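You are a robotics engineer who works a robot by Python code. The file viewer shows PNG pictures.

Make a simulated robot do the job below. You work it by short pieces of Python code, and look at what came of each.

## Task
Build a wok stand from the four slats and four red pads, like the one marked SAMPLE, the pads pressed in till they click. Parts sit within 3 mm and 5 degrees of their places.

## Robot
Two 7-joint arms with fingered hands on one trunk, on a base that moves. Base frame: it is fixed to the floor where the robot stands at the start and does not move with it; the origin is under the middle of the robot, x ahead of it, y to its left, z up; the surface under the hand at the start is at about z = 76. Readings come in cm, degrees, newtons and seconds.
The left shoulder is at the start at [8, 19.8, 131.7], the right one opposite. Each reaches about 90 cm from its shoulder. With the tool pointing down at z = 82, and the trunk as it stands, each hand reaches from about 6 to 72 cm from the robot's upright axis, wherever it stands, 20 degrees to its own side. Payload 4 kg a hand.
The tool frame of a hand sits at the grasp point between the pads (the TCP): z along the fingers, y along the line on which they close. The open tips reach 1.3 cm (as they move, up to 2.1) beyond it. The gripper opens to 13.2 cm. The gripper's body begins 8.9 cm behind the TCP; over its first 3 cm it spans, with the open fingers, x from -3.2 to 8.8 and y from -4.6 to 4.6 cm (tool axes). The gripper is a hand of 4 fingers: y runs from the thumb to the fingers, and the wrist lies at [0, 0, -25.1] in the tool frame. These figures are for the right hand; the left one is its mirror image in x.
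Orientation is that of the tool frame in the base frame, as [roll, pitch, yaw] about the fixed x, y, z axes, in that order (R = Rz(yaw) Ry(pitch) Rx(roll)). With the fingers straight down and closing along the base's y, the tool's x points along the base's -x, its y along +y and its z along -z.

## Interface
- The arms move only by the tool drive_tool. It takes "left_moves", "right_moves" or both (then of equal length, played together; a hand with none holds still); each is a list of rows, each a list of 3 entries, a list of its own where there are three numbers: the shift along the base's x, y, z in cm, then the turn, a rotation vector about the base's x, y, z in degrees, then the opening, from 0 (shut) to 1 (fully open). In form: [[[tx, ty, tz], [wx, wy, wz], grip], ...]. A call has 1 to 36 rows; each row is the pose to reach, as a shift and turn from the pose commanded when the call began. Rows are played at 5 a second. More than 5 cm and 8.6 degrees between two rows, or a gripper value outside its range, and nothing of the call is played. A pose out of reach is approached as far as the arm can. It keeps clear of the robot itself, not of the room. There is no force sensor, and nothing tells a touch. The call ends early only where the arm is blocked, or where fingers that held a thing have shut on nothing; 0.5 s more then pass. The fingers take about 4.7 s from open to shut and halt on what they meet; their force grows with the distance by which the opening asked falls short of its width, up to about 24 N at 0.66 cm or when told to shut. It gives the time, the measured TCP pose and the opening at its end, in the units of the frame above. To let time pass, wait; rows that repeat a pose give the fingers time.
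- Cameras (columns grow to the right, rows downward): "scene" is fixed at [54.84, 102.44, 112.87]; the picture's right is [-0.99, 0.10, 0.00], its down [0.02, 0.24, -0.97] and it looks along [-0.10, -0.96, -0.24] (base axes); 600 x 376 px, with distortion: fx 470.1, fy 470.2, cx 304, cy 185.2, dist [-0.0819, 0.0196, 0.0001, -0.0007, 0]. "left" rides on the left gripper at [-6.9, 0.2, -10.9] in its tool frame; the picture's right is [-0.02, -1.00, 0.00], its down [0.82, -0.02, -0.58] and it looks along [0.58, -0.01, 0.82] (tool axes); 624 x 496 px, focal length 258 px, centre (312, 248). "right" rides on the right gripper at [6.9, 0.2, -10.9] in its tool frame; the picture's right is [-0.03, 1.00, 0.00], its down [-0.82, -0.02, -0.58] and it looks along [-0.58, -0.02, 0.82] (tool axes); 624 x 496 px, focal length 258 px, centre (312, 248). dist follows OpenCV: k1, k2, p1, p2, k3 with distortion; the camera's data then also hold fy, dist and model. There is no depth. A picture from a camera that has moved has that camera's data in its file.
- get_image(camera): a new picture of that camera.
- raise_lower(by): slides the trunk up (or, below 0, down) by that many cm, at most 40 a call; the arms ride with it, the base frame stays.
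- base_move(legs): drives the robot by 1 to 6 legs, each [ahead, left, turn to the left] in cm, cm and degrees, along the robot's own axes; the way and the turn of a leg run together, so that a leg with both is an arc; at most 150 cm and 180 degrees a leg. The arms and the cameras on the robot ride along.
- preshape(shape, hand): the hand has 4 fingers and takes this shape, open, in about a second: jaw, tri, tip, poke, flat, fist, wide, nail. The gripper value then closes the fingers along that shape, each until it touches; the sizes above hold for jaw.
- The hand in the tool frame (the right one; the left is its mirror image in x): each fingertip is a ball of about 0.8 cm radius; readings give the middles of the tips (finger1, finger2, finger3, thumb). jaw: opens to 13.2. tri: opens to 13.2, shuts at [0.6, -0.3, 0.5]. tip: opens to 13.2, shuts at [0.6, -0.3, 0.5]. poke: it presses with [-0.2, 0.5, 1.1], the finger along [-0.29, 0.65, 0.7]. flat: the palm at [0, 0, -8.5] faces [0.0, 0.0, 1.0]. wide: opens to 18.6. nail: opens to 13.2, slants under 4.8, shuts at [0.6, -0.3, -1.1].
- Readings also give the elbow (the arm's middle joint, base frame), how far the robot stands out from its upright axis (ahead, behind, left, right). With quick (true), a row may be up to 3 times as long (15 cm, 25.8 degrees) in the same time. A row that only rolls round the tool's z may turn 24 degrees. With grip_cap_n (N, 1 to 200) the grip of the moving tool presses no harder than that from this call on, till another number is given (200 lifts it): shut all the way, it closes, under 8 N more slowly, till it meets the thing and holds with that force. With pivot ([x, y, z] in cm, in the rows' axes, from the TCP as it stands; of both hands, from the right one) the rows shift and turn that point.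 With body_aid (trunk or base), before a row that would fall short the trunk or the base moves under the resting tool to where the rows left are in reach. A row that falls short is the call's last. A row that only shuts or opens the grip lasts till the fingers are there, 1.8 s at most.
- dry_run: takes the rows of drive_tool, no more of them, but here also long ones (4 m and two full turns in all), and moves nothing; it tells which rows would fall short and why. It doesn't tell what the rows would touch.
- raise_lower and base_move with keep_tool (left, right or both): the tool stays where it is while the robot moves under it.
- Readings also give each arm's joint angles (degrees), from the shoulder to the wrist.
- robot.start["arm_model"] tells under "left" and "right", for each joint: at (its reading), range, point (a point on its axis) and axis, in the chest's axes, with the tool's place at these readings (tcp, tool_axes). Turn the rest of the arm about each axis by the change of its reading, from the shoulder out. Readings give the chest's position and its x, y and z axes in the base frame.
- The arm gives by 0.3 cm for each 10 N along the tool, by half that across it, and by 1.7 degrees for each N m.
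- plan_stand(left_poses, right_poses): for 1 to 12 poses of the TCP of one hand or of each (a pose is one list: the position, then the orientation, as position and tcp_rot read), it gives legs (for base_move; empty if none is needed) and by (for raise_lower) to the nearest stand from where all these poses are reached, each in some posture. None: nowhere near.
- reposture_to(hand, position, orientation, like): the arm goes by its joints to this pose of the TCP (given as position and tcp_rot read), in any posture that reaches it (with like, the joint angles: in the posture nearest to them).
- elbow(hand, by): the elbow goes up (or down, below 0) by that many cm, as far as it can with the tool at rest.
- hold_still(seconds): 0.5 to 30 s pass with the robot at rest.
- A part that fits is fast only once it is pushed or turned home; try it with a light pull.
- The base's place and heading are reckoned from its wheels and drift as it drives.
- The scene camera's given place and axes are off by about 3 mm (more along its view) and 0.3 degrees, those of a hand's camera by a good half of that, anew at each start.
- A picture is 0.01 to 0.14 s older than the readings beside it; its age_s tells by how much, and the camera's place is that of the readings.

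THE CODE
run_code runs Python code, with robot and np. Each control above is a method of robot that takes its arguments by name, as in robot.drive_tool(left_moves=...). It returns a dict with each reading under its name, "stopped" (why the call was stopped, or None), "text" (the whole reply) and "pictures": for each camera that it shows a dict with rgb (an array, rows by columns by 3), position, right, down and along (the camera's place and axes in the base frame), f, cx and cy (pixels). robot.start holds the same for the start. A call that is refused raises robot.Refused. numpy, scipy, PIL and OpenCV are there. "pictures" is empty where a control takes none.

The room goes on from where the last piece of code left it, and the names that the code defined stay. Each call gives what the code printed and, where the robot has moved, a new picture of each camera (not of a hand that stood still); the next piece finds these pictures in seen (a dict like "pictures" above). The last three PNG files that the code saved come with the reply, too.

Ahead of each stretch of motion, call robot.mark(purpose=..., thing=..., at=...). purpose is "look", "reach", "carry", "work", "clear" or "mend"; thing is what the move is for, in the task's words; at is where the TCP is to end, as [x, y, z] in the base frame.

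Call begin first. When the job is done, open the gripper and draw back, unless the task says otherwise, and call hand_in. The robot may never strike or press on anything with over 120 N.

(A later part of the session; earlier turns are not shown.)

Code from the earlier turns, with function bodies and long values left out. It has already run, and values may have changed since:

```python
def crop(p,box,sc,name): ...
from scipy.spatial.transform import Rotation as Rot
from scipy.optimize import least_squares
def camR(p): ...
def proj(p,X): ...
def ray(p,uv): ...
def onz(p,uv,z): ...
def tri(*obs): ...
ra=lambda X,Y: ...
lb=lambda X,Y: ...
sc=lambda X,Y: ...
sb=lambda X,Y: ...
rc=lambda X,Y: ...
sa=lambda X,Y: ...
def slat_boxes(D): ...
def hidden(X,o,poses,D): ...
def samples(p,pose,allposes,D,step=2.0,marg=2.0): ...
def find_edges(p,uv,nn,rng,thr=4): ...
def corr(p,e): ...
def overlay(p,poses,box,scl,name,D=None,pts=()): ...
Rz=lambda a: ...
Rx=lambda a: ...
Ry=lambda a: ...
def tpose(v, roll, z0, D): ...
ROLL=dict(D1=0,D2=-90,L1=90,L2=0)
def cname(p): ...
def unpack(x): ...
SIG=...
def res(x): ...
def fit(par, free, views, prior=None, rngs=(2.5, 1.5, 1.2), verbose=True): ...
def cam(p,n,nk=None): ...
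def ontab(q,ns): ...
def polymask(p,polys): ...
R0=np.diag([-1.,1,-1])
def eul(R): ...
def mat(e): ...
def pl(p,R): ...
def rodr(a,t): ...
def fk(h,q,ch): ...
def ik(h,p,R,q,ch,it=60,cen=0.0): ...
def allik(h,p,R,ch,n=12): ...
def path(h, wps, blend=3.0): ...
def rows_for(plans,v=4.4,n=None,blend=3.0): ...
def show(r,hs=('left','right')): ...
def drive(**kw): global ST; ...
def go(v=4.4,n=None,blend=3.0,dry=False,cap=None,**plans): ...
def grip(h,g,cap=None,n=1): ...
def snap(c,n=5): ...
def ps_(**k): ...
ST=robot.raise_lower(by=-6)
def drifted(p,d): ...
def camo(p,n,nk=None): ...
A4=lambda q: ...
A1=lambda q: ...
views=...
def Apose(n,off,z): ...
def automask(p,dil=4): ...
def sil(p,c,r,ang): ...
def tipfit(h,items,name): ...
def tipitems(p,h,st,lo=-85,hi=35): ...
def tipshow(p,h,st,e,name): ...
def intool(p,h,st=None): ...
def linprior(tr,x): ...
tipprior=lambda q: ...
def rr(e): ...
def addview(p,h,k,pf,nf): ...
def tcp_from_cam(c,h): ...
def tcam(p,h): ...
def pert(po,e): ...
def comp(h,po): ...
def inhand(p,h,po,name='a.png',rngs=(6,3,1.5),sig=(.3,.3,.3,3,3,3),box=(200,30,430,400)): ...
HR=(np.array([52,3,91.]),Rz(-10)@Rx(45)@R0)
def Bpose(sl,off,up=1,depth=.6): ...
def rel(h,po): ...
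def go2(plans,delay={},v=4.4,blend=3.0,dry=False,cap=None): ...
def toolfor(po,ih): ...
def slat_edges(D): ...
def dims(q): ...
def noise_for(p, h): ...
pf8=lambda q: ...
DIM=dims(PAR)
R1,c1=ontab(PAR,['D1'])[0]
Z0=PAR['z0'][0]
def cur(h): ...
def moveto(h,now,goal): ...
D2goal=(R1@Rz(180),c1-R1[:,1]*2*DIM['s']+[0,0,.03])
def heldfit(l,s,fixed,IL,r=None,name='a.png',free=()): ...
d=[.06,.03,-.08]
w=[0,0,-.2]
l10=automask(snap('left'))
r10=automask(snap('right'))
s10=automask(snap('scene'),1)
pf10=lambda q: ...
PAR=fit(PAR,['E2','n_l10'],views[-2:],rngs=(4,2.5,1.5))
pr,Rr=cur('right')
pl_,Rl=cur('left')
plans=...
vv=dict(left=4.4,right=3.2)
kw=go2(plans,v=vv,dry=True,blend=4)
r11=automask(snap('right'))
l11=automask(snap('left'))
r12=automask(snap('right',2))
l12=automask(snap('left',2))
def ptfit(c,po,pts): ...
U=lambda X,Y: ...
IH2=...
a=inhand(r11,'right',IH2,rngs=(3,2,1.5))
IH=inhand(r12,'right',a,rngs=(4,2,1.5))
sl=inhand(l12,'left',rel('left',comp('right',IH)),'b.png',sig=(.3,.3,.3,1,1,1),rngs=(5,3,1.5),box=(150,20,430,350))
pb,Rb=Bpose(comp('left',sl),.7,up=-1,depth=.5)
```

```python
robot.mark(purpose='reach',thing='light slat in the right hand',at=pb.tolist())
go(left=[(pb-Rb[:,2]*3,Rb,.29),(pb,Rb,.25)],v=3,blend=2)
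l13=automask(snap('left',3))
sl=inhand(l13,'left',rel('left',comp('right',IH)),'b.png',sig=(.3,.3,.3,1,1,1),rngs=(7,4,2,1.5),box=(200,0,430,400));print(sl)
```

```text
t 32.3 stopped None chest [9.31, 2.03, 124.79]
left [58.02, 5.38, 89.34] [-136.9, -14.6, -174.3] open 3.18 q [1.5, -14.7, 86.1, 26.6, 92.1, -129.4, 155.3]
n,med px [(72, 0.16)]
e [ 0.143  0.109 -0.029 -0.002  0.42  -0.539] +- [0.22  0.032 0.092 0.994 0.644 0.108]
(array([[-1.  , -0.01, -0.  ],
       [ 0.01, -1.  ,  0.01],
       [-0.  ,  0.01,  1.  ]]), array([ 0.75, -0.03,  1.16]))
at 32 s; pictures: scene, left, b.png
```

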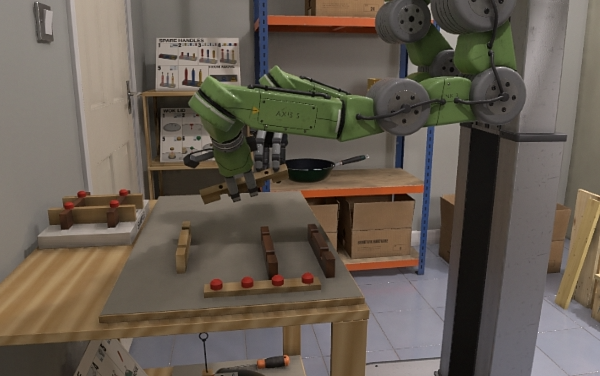

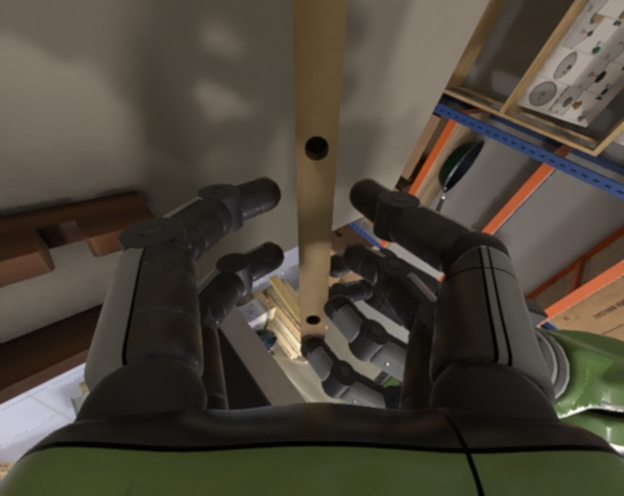

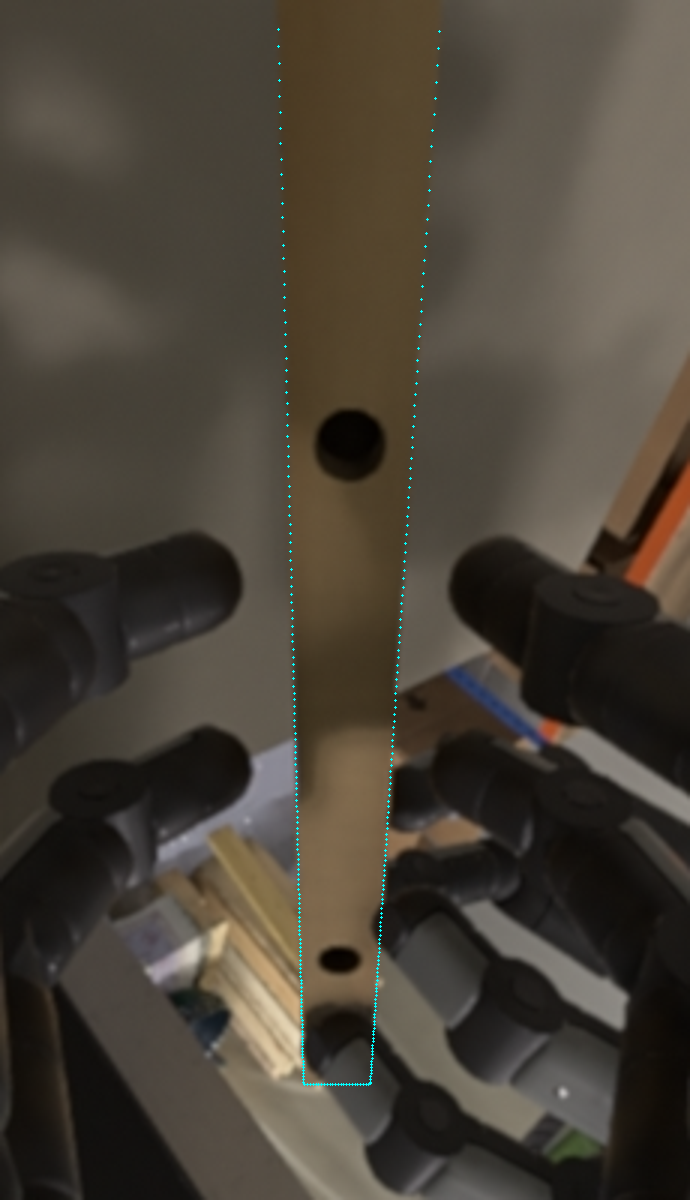

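```python
grip('left',0)
assert .9<ST['left_opening']<1.8
robot.mark(purpose='clear',thing='light slat, handed to the left hand',at=list(ST['right_position']))
grip('right',.4);print(ST['left_fingertips'])
_se=slat_edges;RH=.41
def slat_edges(D):
    E=[];rh=D.get('r',RH)
    for m in(D['s'],-D['s']):
        for a in np.arange(12)*np.pi/6:
            c=np.array([m+rh*np.cos(a),rh*np.sin(a),-D['H']/2]);t=np.array([-np.sin(a),np.cos(a),0])*.05;E.append([c-t,c+t])
    return np.r_[_se(D),np.array(E)]
def samples(p,pose,allposes,D,step=2.0,marg=2.0):
    R,c=pose;E=slat_edges(D)@R.T+c;ii=[];ff=[];nn=[]
    for i,(a,b) in enumerate(E):
        if min((a-p['position'])@p['along'],(b-p['position'])@p['along'])<1: continue
        ua,ub=proj(p,[a,b]);ln=np.linalg.norm(ub-ua)
        if i>=48:
            v=p['position']-a
            if ln<.8 or -R[:,2]@v/np.linalg.norm(v)<.4: continue
            n=1;f=[.5]
        else:
            if ln<2*marg+0.5: continue
            n=min(max(1,int((ln-2*marg)/step)),150 if step<1 else 40);f=(marg+(np.arange(n)+.5)/n*(ln-2*marg))/ln
        t=(ub-ua)/ln;ii+=[i]*n;ff+=list(f);nn+=[(-t[1],t[0])]*n
    if not ii: return np.zeros(0,int),np.zeros(0),np.zeros((0,2)),np.zeros((0,2))
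    ii=np.array(ii);ff=np.array(ff);nn=np.array(nn)
    X=E[ii,0]*(1-ff[:,None])+E[ii,1]*ff[:,None];uv=proj(p,X);h,w=p['rgb'].shape[:2]
    ok=~hidden(X,np.array(p['position']),allposes,D)&(uv[:,0]>5)&(uv[:,0]<w-5)&(uv[:,1]>5)&(uv[:,1]<h-5)
    return ii[ok],ff[ok],nn[ok],uv[ok]
l14=automask(snap('left'));r14=automask(snap('right'))
IL=inhand(l14,'left',sl,'b.png',sig=(.3,.3,.3,1,1,1),rngs=(4,2,1.5),box=(200,0,430,400));print(IL,eul(IL[0]))
a=inhand(r14,'right',rel('right',comp('left',IL)),rngs=(5,3,1.5));b=rel('left',comp('right',a));print(b[1],eul(b[0]))
```

```text
t 33.9 stopped None chest [9.32, 2.03, 124.79]
left [58.02, 5.38, 89.33] [-136.9, -14.5, -174.2] open 0.93 q [1.5, -14.8, 86.1, 26.7, 92.0, -129.3, 155.2]
t 35.4 stopped None chest [9.32, 2.03, 124.79]
right [51.93, 2.92, 91.28] [134.9, 0.0, 170.1] open 5.23 q [-5.8, -44.7, 85.1, 68.6, 80.4, -113.4, -28.5]
[[-1.82, 1.32, 0.49], [1.8, 1.28, 0.49], [1.74, -1.32, 0.55], [-1.89, -1.21, 0.52]]
n,med px [(98, 0.38)]
e [ 0.177 -0.054 -0.305 -0.476  1.219 -0.476] +- [0.031 0.028 0.05  0.904 0.314 0.077]
(array([[-1.  , -0.02, -0.02],
       [ 0.02, -1.  , -0.  ],
       [-0.02, -0.  ,  1.  ]]), array([0.58, 0.02, 0.86])) [ -0.13   1.38 178.84]
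n,med px [(182, 0.19)]
e [-0.242 -0.187  0.298 -1.057 -2.083  0.296] +- [0.024 0.018 0.01  0.45  0.07  0.099]
[0.81 0.2  1.16] [ -1.18  -0.7  179.16]
at 35 s; pictures: scene, right, left, b.png, a.png
```

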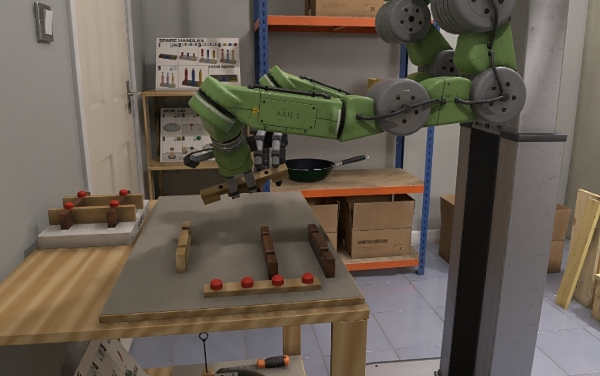

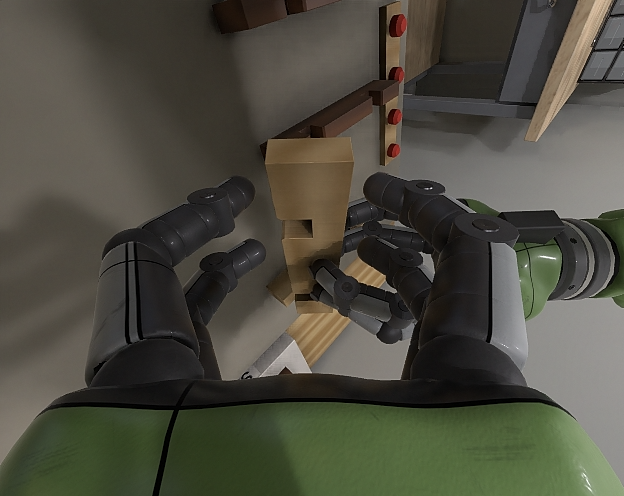

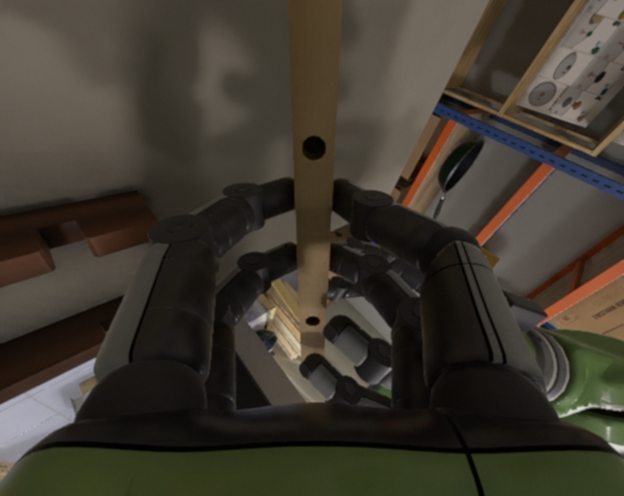

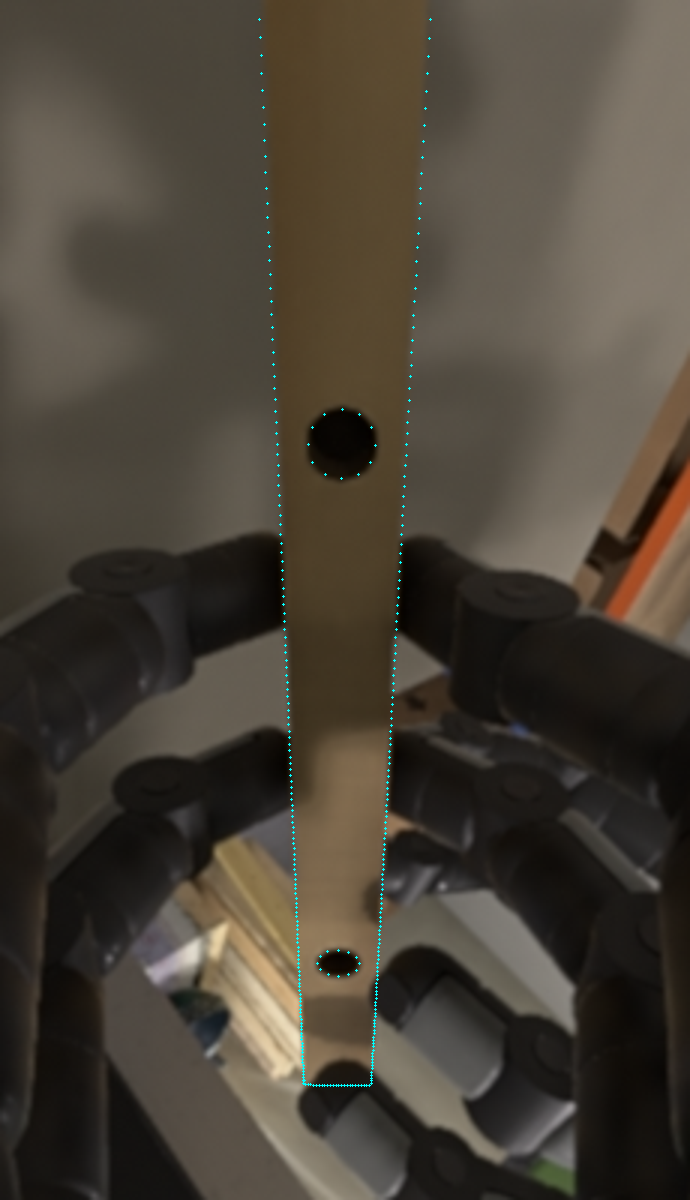

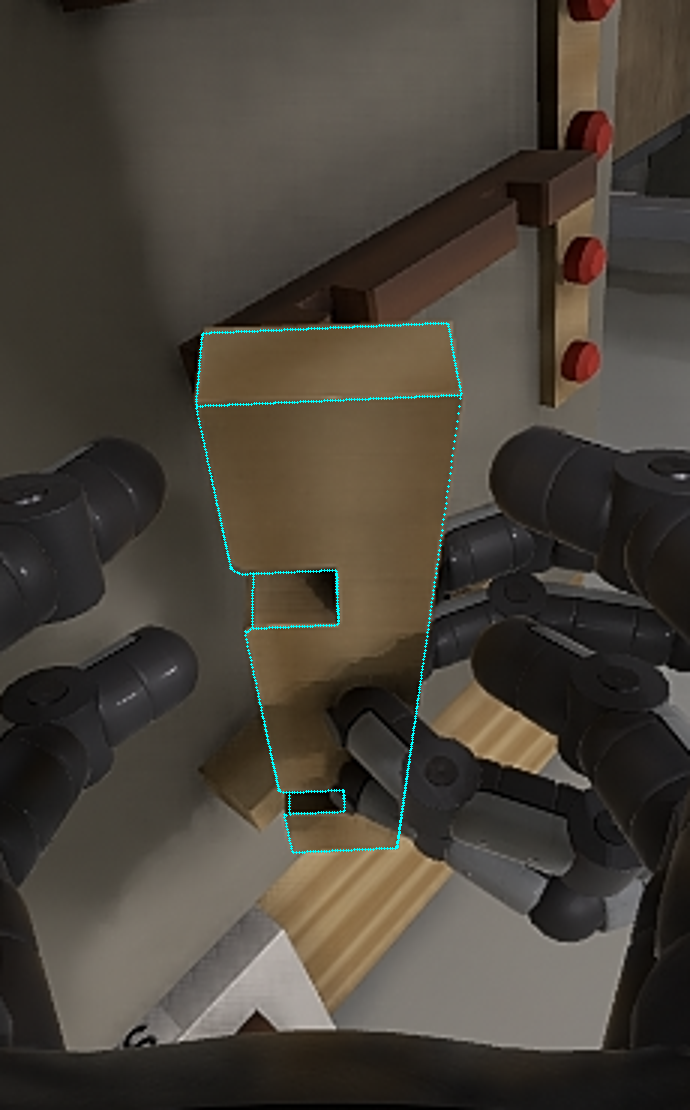

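```python
def dims(q): return dict(zip('LHTswdcr',q['dim']))
PAR['dim']=np.r_[PAR['dim'][:7],.44];DIM=dims(PAR)
s14=automask(snap('scene'),1)
H=comp('left',b);q=dict(PAR,hh=np.zeros(6),n_a=np.zeros(6),n_b=np.zeros(6));SIG['hh']=np.array([.3,.3,.3,2,2,2])
pf=lambda q:[pert(H,q['hh'])]+ontab(q,['D1','E2','L2'])
vs=[(cam(l14,'left','n_a'),pf,.5,3),(camo(s14,'scene'),pf,.4,4),(cam(r14,'right','n_b'),pf,.4,3)]
q=fit(q,['hh','n_a','n_b'],vs,rngs=(7,4,2.5),verbose=False)
q=fit(q,['hh','n_a','n_b','dim'],vs,rngs=(2.5,1.5),prior=lambda q:(q['dim']-PAR['dim'])/.03);print(q['n_a'],q['n_b'])
t,R=tcp_from_cam(vs[0][0](q),'left');Hs=pert(H,q['hh']);IL=(R.T@Hs[0],R.T@(Hs[1]-t));print(IL[1],eul(IL[0]))
overlay(vs[0][0](q),pf(q),(0,0,430,400),3,'a.png')
def Lgoal(side,q=None):
    (Ra,ca),(Rb_,cb)=ontab(q or PAR,['D1','E2']);a=ca+Ra[:,0]*side*DIM['s'];b=cb+Rb_[:,0]*side*DIM['s']
    return Rz(np.degrees(np.arctan2(*(b-a)[1::-1])))@Rx(180),(a+b)/2
pd,Rd=toolfor(Lgoal(1),IL);print(pd,eul(Rd))
pr,Rr=cur('right');pa,Ra=Apose('L2',-5.3,Z0+2.7)
plans=dict(right=[(pr-Rr[:,2]*6,Rr,.4),(pa+[0,0,5],Ra,.28)],left=[(pd+[0,0,8],Rd,0),(pd+[0,0,4.5],Rd,0)])
kw=go2(plans,delay=dict(left=3),v=dict(left=4.4,right=3.8),dry=True)
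```

```text
n,med px [(386, 0.22), (312, 0.15), (500, 0.18)]
hh [-0.006  0.029 -0.107  1.525  0.029 -0.118] +- [0.013 0.015 0.016 0.332 0.07  0.065]
dim [18.949  3.566  1.564  5.003  1.693  1.82   0.181  0.437] +- [0.018 0.008 0.006 0.008 0.008 0.009 0.006 0.005]
[-0.11  0.07 -0.05 -0.06 -0.14  0.07] [0.07 0.05 0.07 0.05 0.08 0.05]
[0.78 0.03 1.14] [  0.27  -0.62 178.9 ]
[48.25 23.95 80.36] [-179.74    0.62 -177.66]
20 rows: every row is in reach
left fingertips at the last pose, as now bent (base frame): [[49.9, 25.5, 84.4], [46.3, 25.3, 84.4], [46.4, 22.7, 84.4], [50.1, 23.0, 84.4]]
right fingertips at the last pose, as now bent (base frame): [[66.4, 7.1, 84.6], [66.1, 10.7, 84.6], [72.9, 11.2, 84.6], [73.2, 7.6, 84.6]]
at 35 s; pictures: scene, a.png
```

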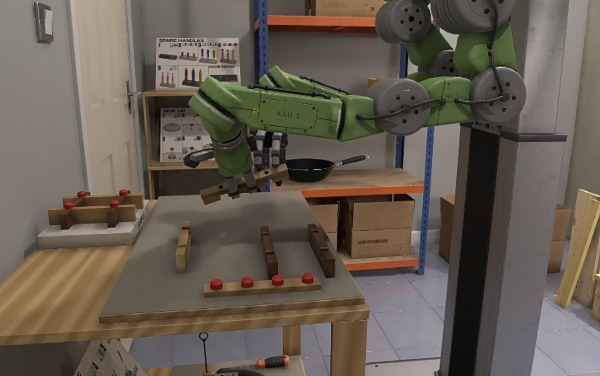

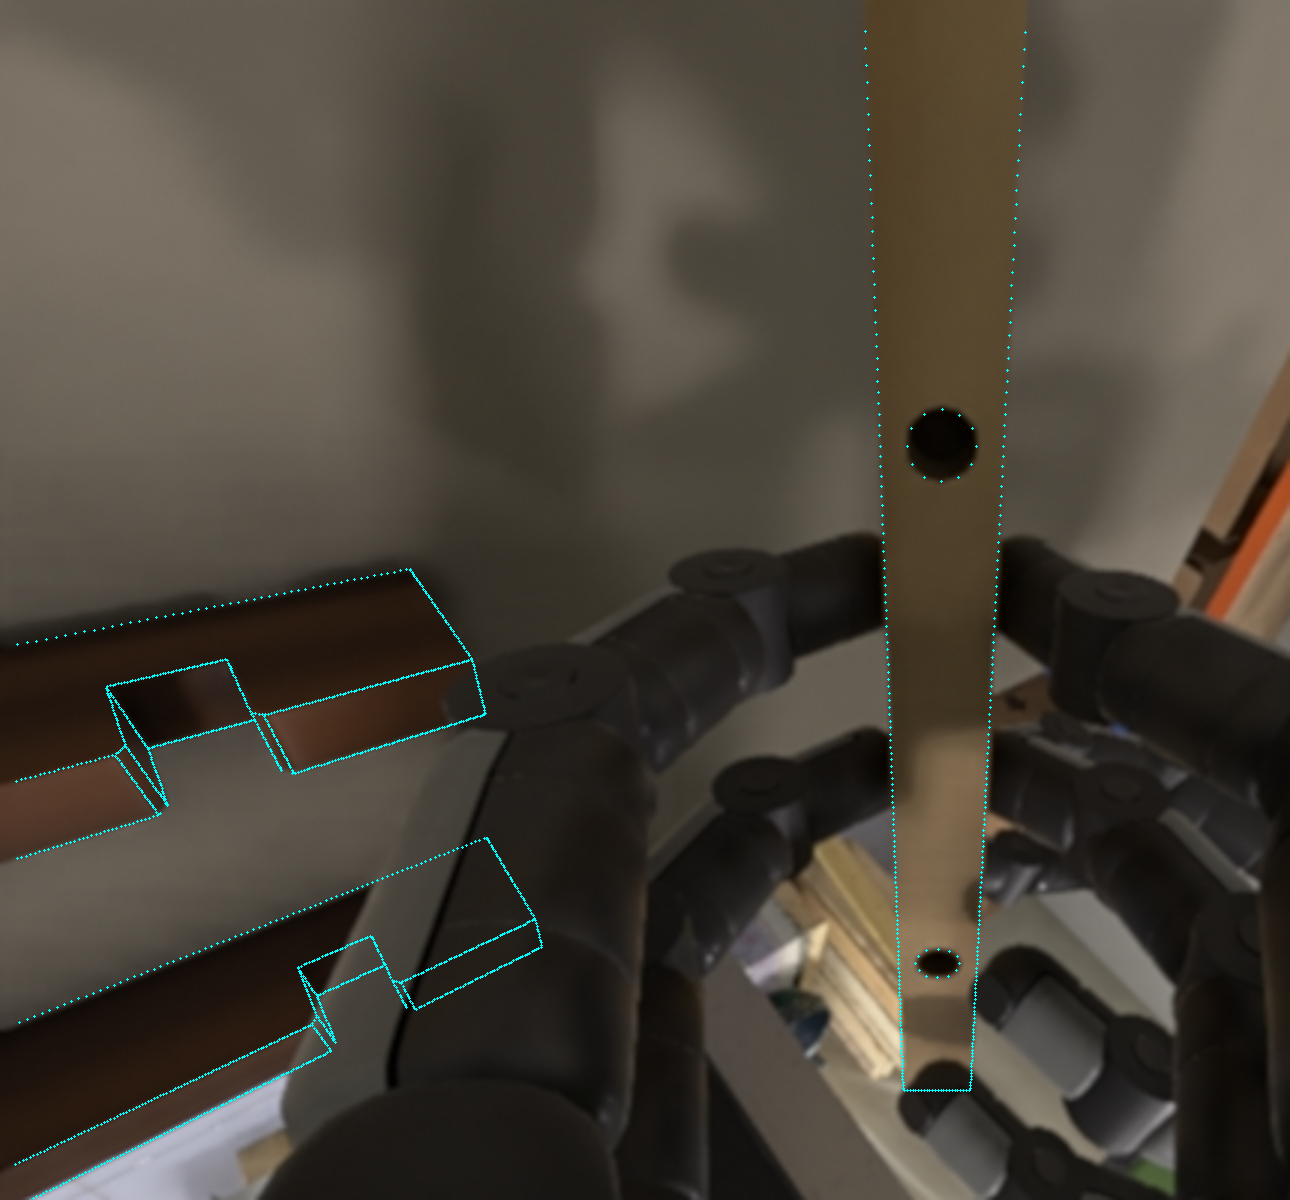

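```python
PAR['dim']=np.array([18.95,3.568,1.57,4.99,1.69,1.82,.17,.437]);DIM=dims(PAR)
plans['left'][-1]=(pd+[0,0,4.2],Rd,0)
robot.mark(purpose='carry',thing='first light slat, onto the dark slats',at=pd.tolist())
go2(plans,delay=dict(left=3),v=dict(left=4.4,right=3.8))
def measure_held(side,fixed,free=('D1','E2')):
    global IL,Hs,QQ,lN,sN
    lN=automask(snap('left'));sN=automask(snap('scene'),1)
    H=comp('left',IL);q=dict(PAR,hh=np.zeros(6),n_a=np.zeros(6));SIG['hh']=np.array([.15,.15,.15,.7,.5,.5])
    pf=lambda q:[pert(H,q['hh'])]+ontab(q,fixed);n=len(fixed)+1
    vs=[(cam(lN,'left','n_a'),pf,.5,n),(camo(sN,'scene'),pf,.3,n)]
    q=fit(q,['hh','n_a'],vs,rngs=(5,3),verbose=False)
    q=fit(q,['hh','n_a']+list(free),vs,rngs=(2.5,1.5),prior=lambda q:np.concatenate([[0]]+[(q[k]-PAR[k])/[.04,.04,.15] for k in free]));print(q['n_a'])
    t,R=tcp_from_cam(vs[0][0](q),'left');Hs=pert(H,q['hh']);IL=(R.T@Hs[0],R.T@(Hs[1]-t));print('in hand',IL[1],eul(IL[0]))
    G=Lgoal(side,q);print('off goal',Hs[1]-G[1],np.degrees(Rot.from_matrix(Hs[0]@G[0].T).as_rotvec()));QQ=q
    overlay(vs[0][0](q),pf(q),(130,60,624,390),2.8,'a.png');overlay(vs[1][0](q),pf(q),(225,205,365,295),8,'b.png');return G
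G=measure_held(1,['D1','E2'])
```

```text
t 40.6 stopped None chest [9.37, 2.23, 124.72]
left [48.07, 24.33, 84.6] [-179.6, 0.4, -177.4] open 0.92 q [4.7, -45.5, 82.8, 74.8, 58.4, -145.3, 146.0]
right [69.58, 9.23, 85.04] [180.0, 0.1, -85.7] open 3.57 q [-27.2, 43.1, 20.2, 37.5, 44.2, -125.4, -113.0]
n,med px [(602, 0.27), (234, 0.2)]
hh [ 0.047 -0.068  0.116  0.192  0.164  0.072] +- [0.012 0.028 0.014 0.588 0.103 0.091]
D1 [42.813 18.62  93.337] +- [0.012 0.022 0.082]
E2 [52.734 19.257 93.475] +- [0.011 0.022 0.062]
[-0.05 -0.09  0.09  0.04 -0.06  0.  ]
in hand [0.76 0.03 1.13] [  0.42  -0.49 178.94]
off goal [-0.08  0.21  4.33] [-0.01  0.1  -0.04]
at 41 s; pictures: scene, right, left, a.png, b.png
```

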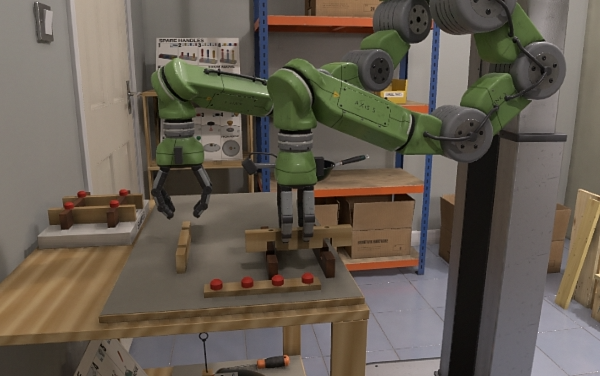

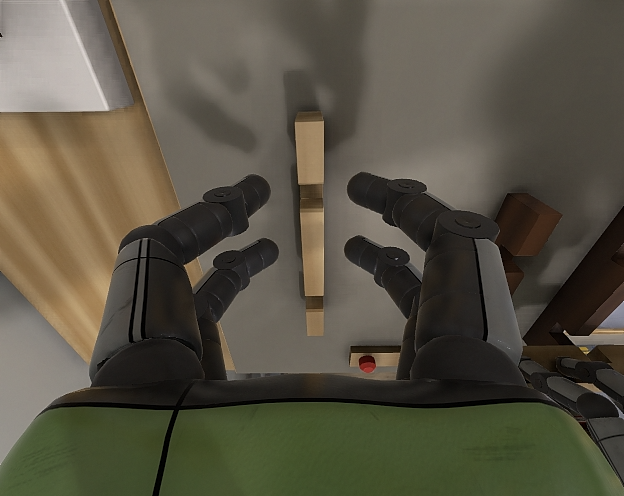

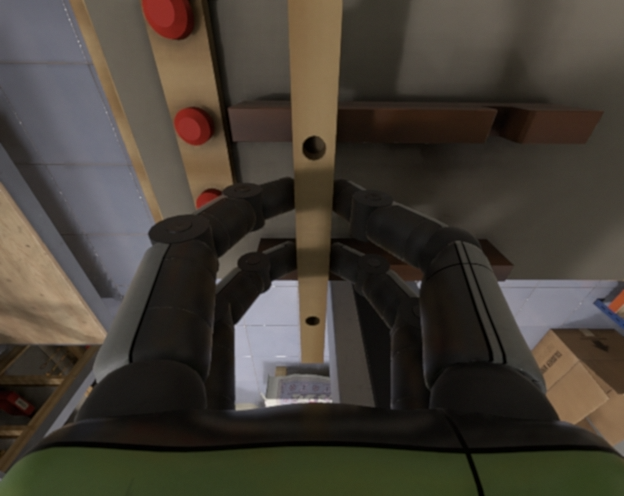

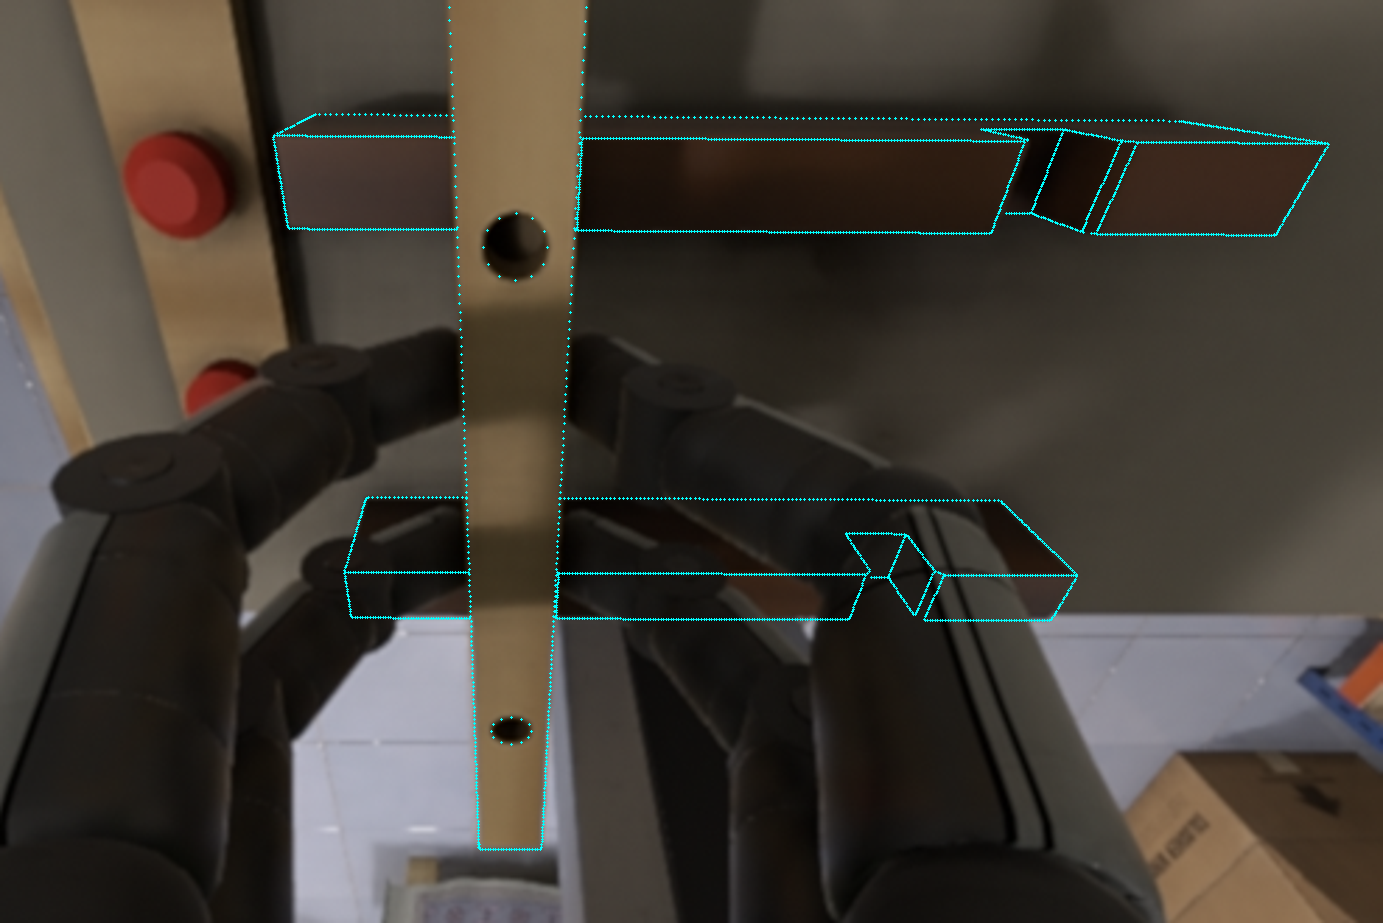

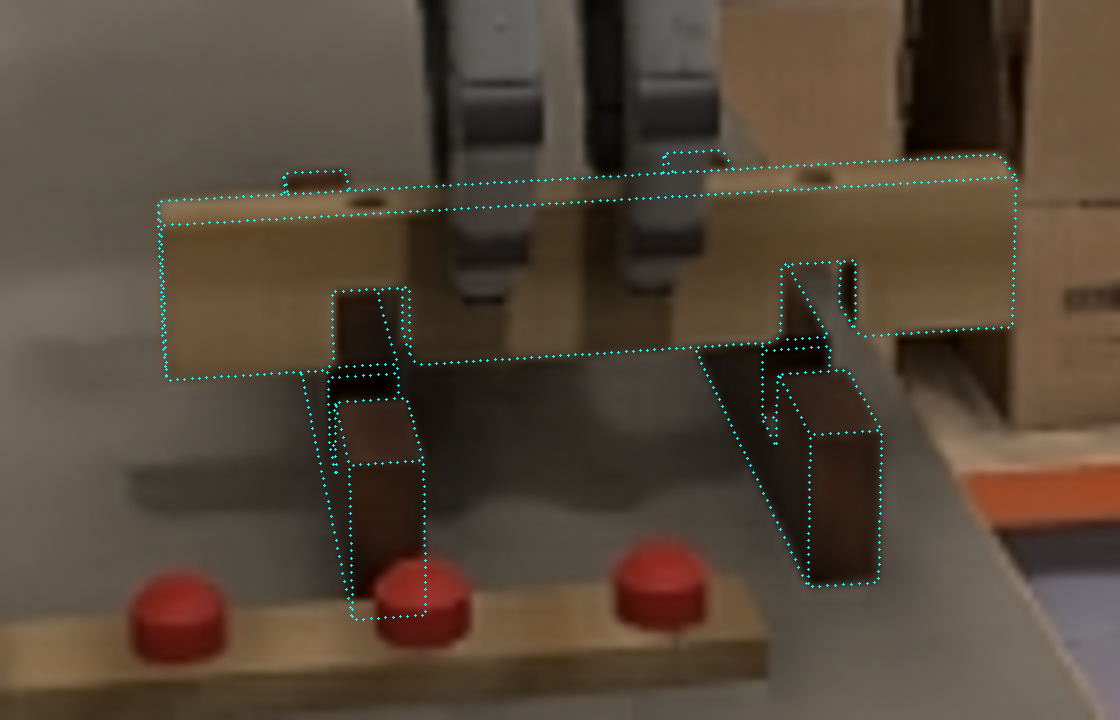

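```python
r15=automask(snap('right'))
pd,Rd=moveto('left',Hs,G)
go(left=[(pd+[0,0,3.8],Rd,0),(pd+[0,0,2.2],Rd,0)],v=1,blend=.5)
G=measure_held(1,['D1','E2'])
```

```text
t 41.9 stopped None chest [9.37, 2.23, 124.69]
left [48.27, 23.93, 82.41] [-179.6, 0.4, -177.4] open 0.92 q [4.2, -45.6, 81.1, 73.0, 53.2, -138.5, 141.3]
n,med px [(664, 0.32), (218, 0.19)]
hh [ 0.091  0.002 -0.152 -0.266  0.144 -0.058] +- [0.012 0.028 0.014 0.585 0.099 0.089]
D1 [42.81  18.637 93.259] +- [0.012 0.023 0.075]
E2 [52.742 19.254 93.478] +- [0.011 0.022 0.057]
[-0.04 -0.   -0.15 -0.08  0.13  0.06]
in hand [0.74 0.03 1.11] [  0.3   -0.27 178.91]
off goal [ 0.03 -0.03  2.19] [-0.28 -0.12  0.18]
at 42 s; pictures: scene, left, a.png, b.png
```

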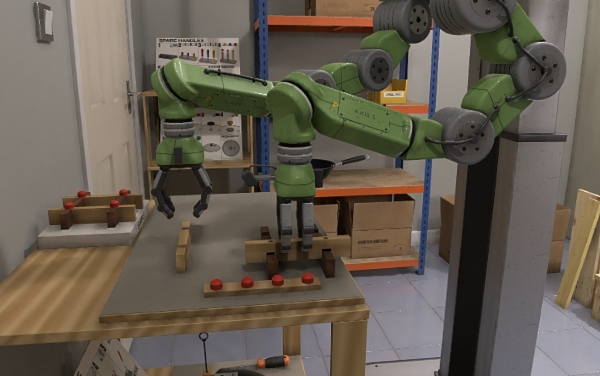

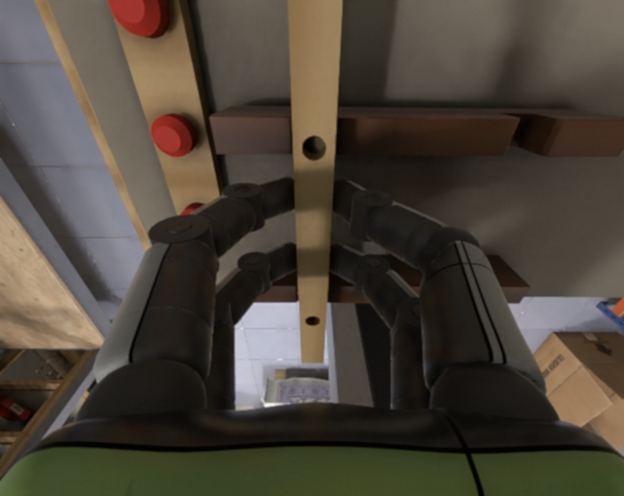

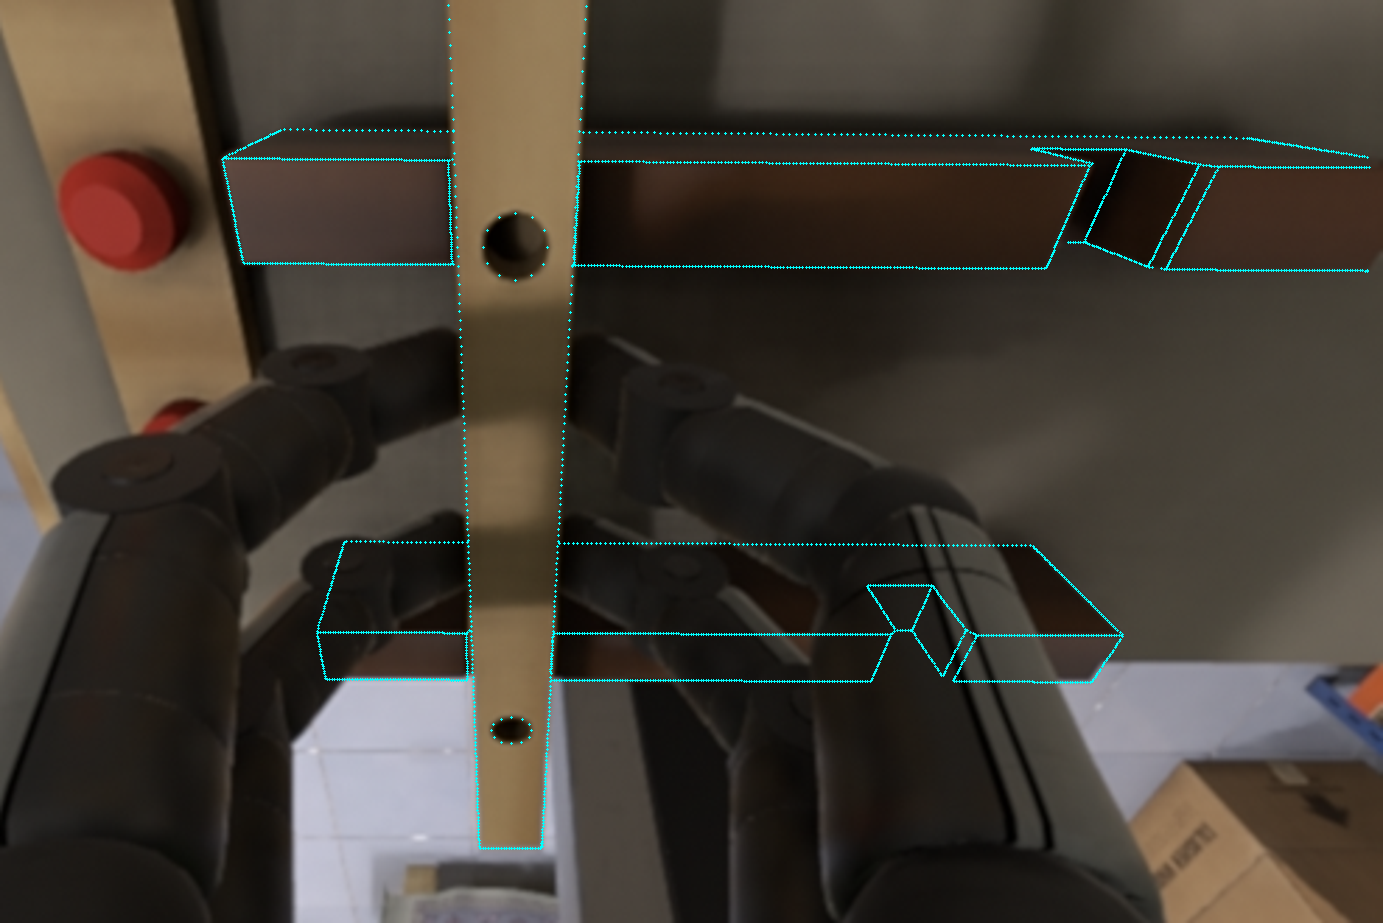

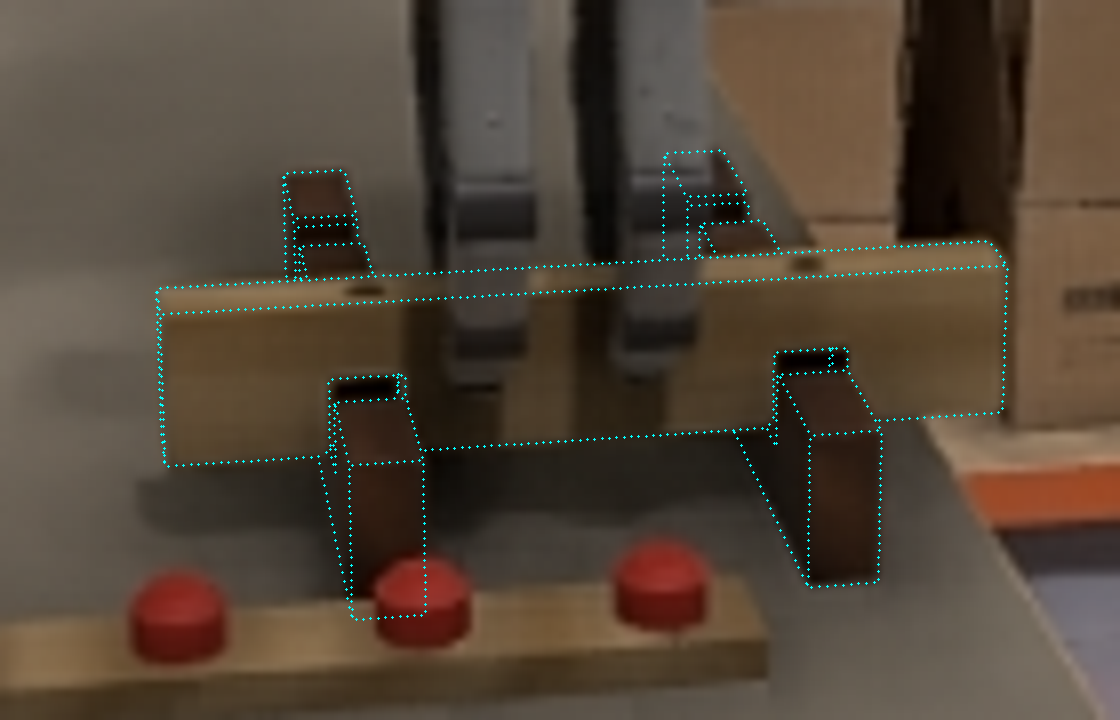

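```python
pd,Rd=moveto('left',Hs,G)
robot.mark(purpose='work',thing='first light slat, into the notches',at=pd.tolist())
go(left=[(pd+[0,0,-.08],cur('left')[1],0)],v=.6)
G=measure_held(1,['D1','E2'])
```

```text
t 43.3 stopped None chest [9.35, 2.22, 124.69]
left [48.16, 24.02, 80.34] [-179.7, 0.4, -177.6] open 0.93 q [4.4, -44.0, 76.8, 73.4, 50.1, -134.0, 137.9]
n,med px [(788, 0.29), (229, 0.19)]
hh [-0.008 -0.122 -0.012  0.055  0.014  0.146] +- [0.012 0.026 0.015 0.575 0.102 0.09 ]
D1 [42.807 18.635 93.384] +- [0.01  0.02  0.067]
E2 [52.739 19.233 93.491] +- [0.01  0.02  0.055]
[-0.11  0.   -0.03 -0.01 -0.05  0.03]
in hand [0.76 0.03 1.12] [  0.33  -0.25 179.  ]
off goal [-0.01  0.01  0.02] [-0.21 -0.19  0.14]
at 43 s; pictures: scene, left, a.png, b.png
```

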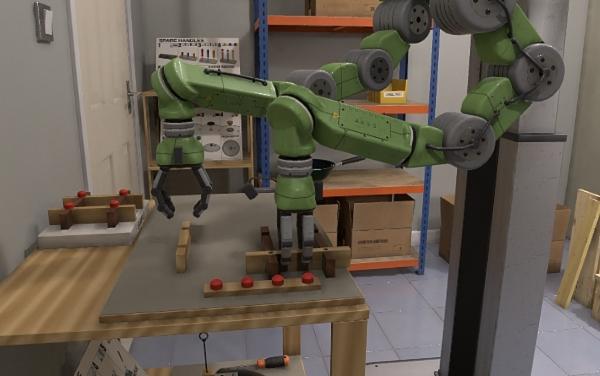

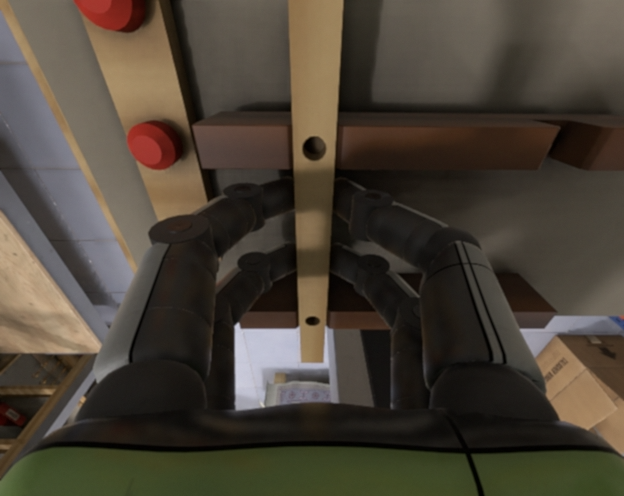

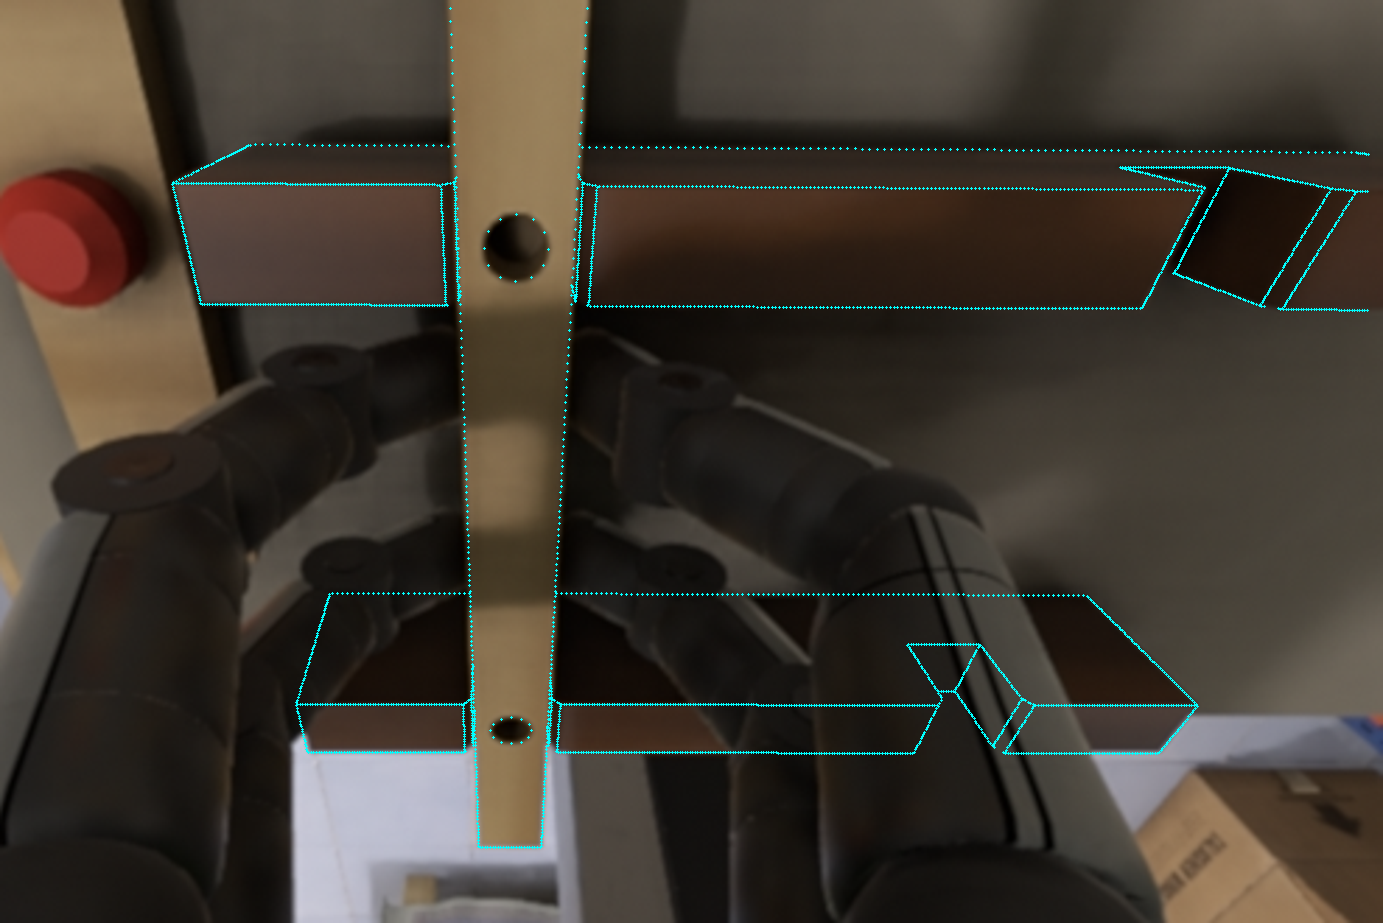

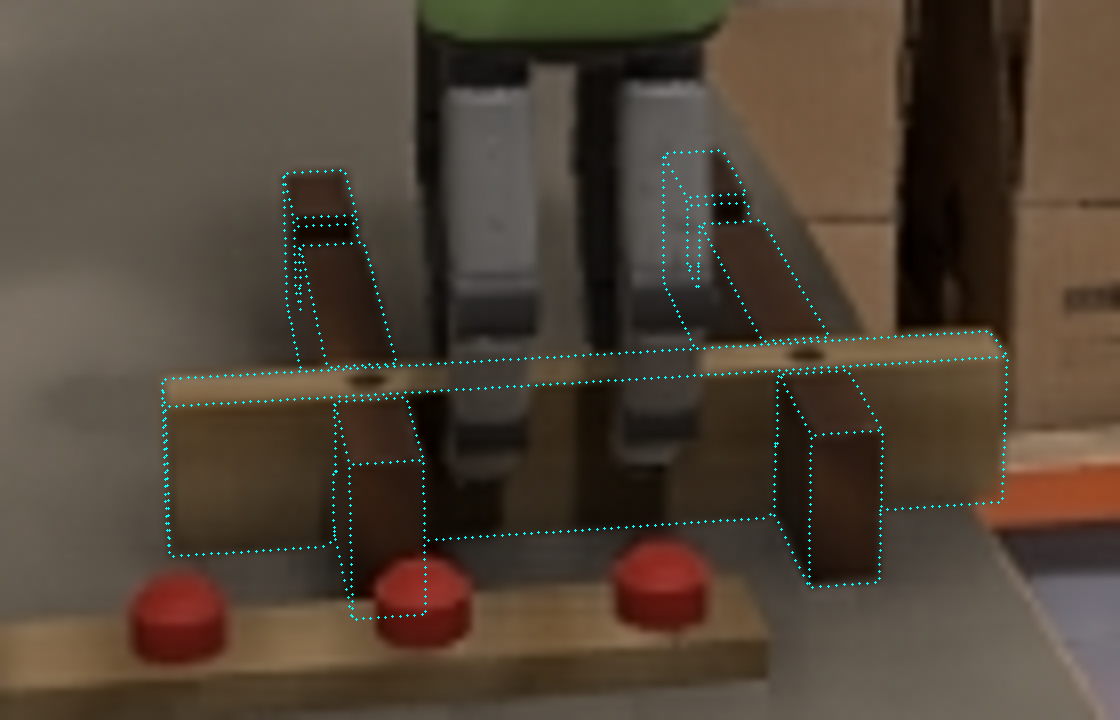

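```python
for k in('D1','E2'):PAR[k]=QQ[k]
ROLL['M1']=180;PAR['M1']=np.r_[Hs[1][:2],eul(Hs[0])[2]];lA=lN;nA=QQ['n_a']
r15=automask(snap('right'))
a=comp('right',inhand(r15,'right',rel('right',ontab(PAR,['L2'])[0]),sig=(.2,.2,.2,.2,.2,.5),rngs=(5,3,1.5)));print(a[1],eul(a[0]))
pa=a[1]+a[0]@[-5.3,0,.95];Ra=Rz(eul(a[0])[2])@R0
robot.mark(purpose='reach',thing='second light slat',at=pa.tolist())
kw=rows_for(dict(right=[(pa,Ra,.24)]),v=2);kw['left_moves']=[[[0,0,0],[0,0,0],.27]]*len(kw['right_moves'])
drive(**kw)
grip('right',0);print(ST['right_fingertips'])
r16=automask(snap('right'))
IH=inhand(r16,'right',rel('right',a),sig=(.3,.3,.3,1,1,1));print(IH)
HR2=(np.array([52,6,97.]),Rz(-10)@Rx(90)@R0)
pb,Rb=Bpose((HR2[1]@IH[0],HR2[0]+HR2[1]@IH[1]),.8,up=-1,depth=.5);print(pb,eul(Rb))
pr,Rr=cur('right');pl_,Rl=cur('left')
plans=dict(right=[(pr+[0,0,6],Rr,0),(HR2[0],HR2[1],0)],left=[(pl_+[0,0,6],Rl,.27),(pb-Rb[:,2]*11,Rb,.27),(pb-Rb[:,2]*5,Rb,.27)])
go(dry=True,blend=4,**plans)
```

```text
n,med px [(264, 0.21)]
e [ 0.079  0.013  0.003 -0.142  0.134  0.085] +- [0.013 0.007 0.022 0.179 0.116 0.055]
[69.11 14.45 79.22] [-0.14  0.13 94.41]
t 44.7 stopped None chest [9.37, 2.23, 124.69]
left [48.13, 24.07, 80.21] [-179.6, 0.3, -177.5] open 3.47 q [4.4, -44.0, 76.6, 73.5, 49.9, -133.8, 137.9]
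right [69.62, 9.03, 80.3] [179.7, 0.0, -85.6] open 3.18 q [-27.1, 45.9, 11.3, 36.8, 38.4, -115.4, -118.9]
t 46.4 stopped None chest [9.36, 2.23, 124.69]
right [69.62, 9.04, 80.31] [179.8, -0.1, -85.6] open 0.95 q [-27.1, 45.8, 11.4, 36.8, 38.4, -115.4, -118.9]
[[1.81, 1.53, 0.48], [-1.74, 1.37, 0.55], [-1.73, -1.18, 0.38], [1.86, -1.0, 0.6]]
n,med px [(306, 0.13)]
e [-0.047 -0.145  0.14  -0.538 -0.14  -2.099] +- [0.011 0.007 0.015 0.259 0.104 0.046]
(array([[-1.  , -0.03,  0.  ],
       [-0.03,  1.  ,  0.01],
       [-0.  ,  0.01, -1.  ]]), array([-5.29, -0.03,  0.89]))
[58.37  7.07 96.93] [-89.17  -1.92 169.95]
20 rows: left hand would fall short: row 14, 15, 16, 17, 18 (row 14: joint 4, 6 at its end (1 is at the shoulder); short by 0.6 cm and 3.0 degrees; another posture of the arm reaches the last pose; with body_aid the robot looks for a place from which the rows are in reach)
left fingertips at the last pose, as now bent (base frame): [[60.7, 11.0, 94.2], [57.2, 11.7, 94.3], [57.4, 11.8, 99.5], [61.0, 11.0, 99.4]]
right fingertips at the last pose, as now bent (base frame): [[50.3, 6.8, 98.4], [53.8, 6.1, 98.3], [53.8, 6.0, 95.7], [50.2, 6.8, 95.9]]
at 46 s; pictures: scene, right, left, a.png
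```

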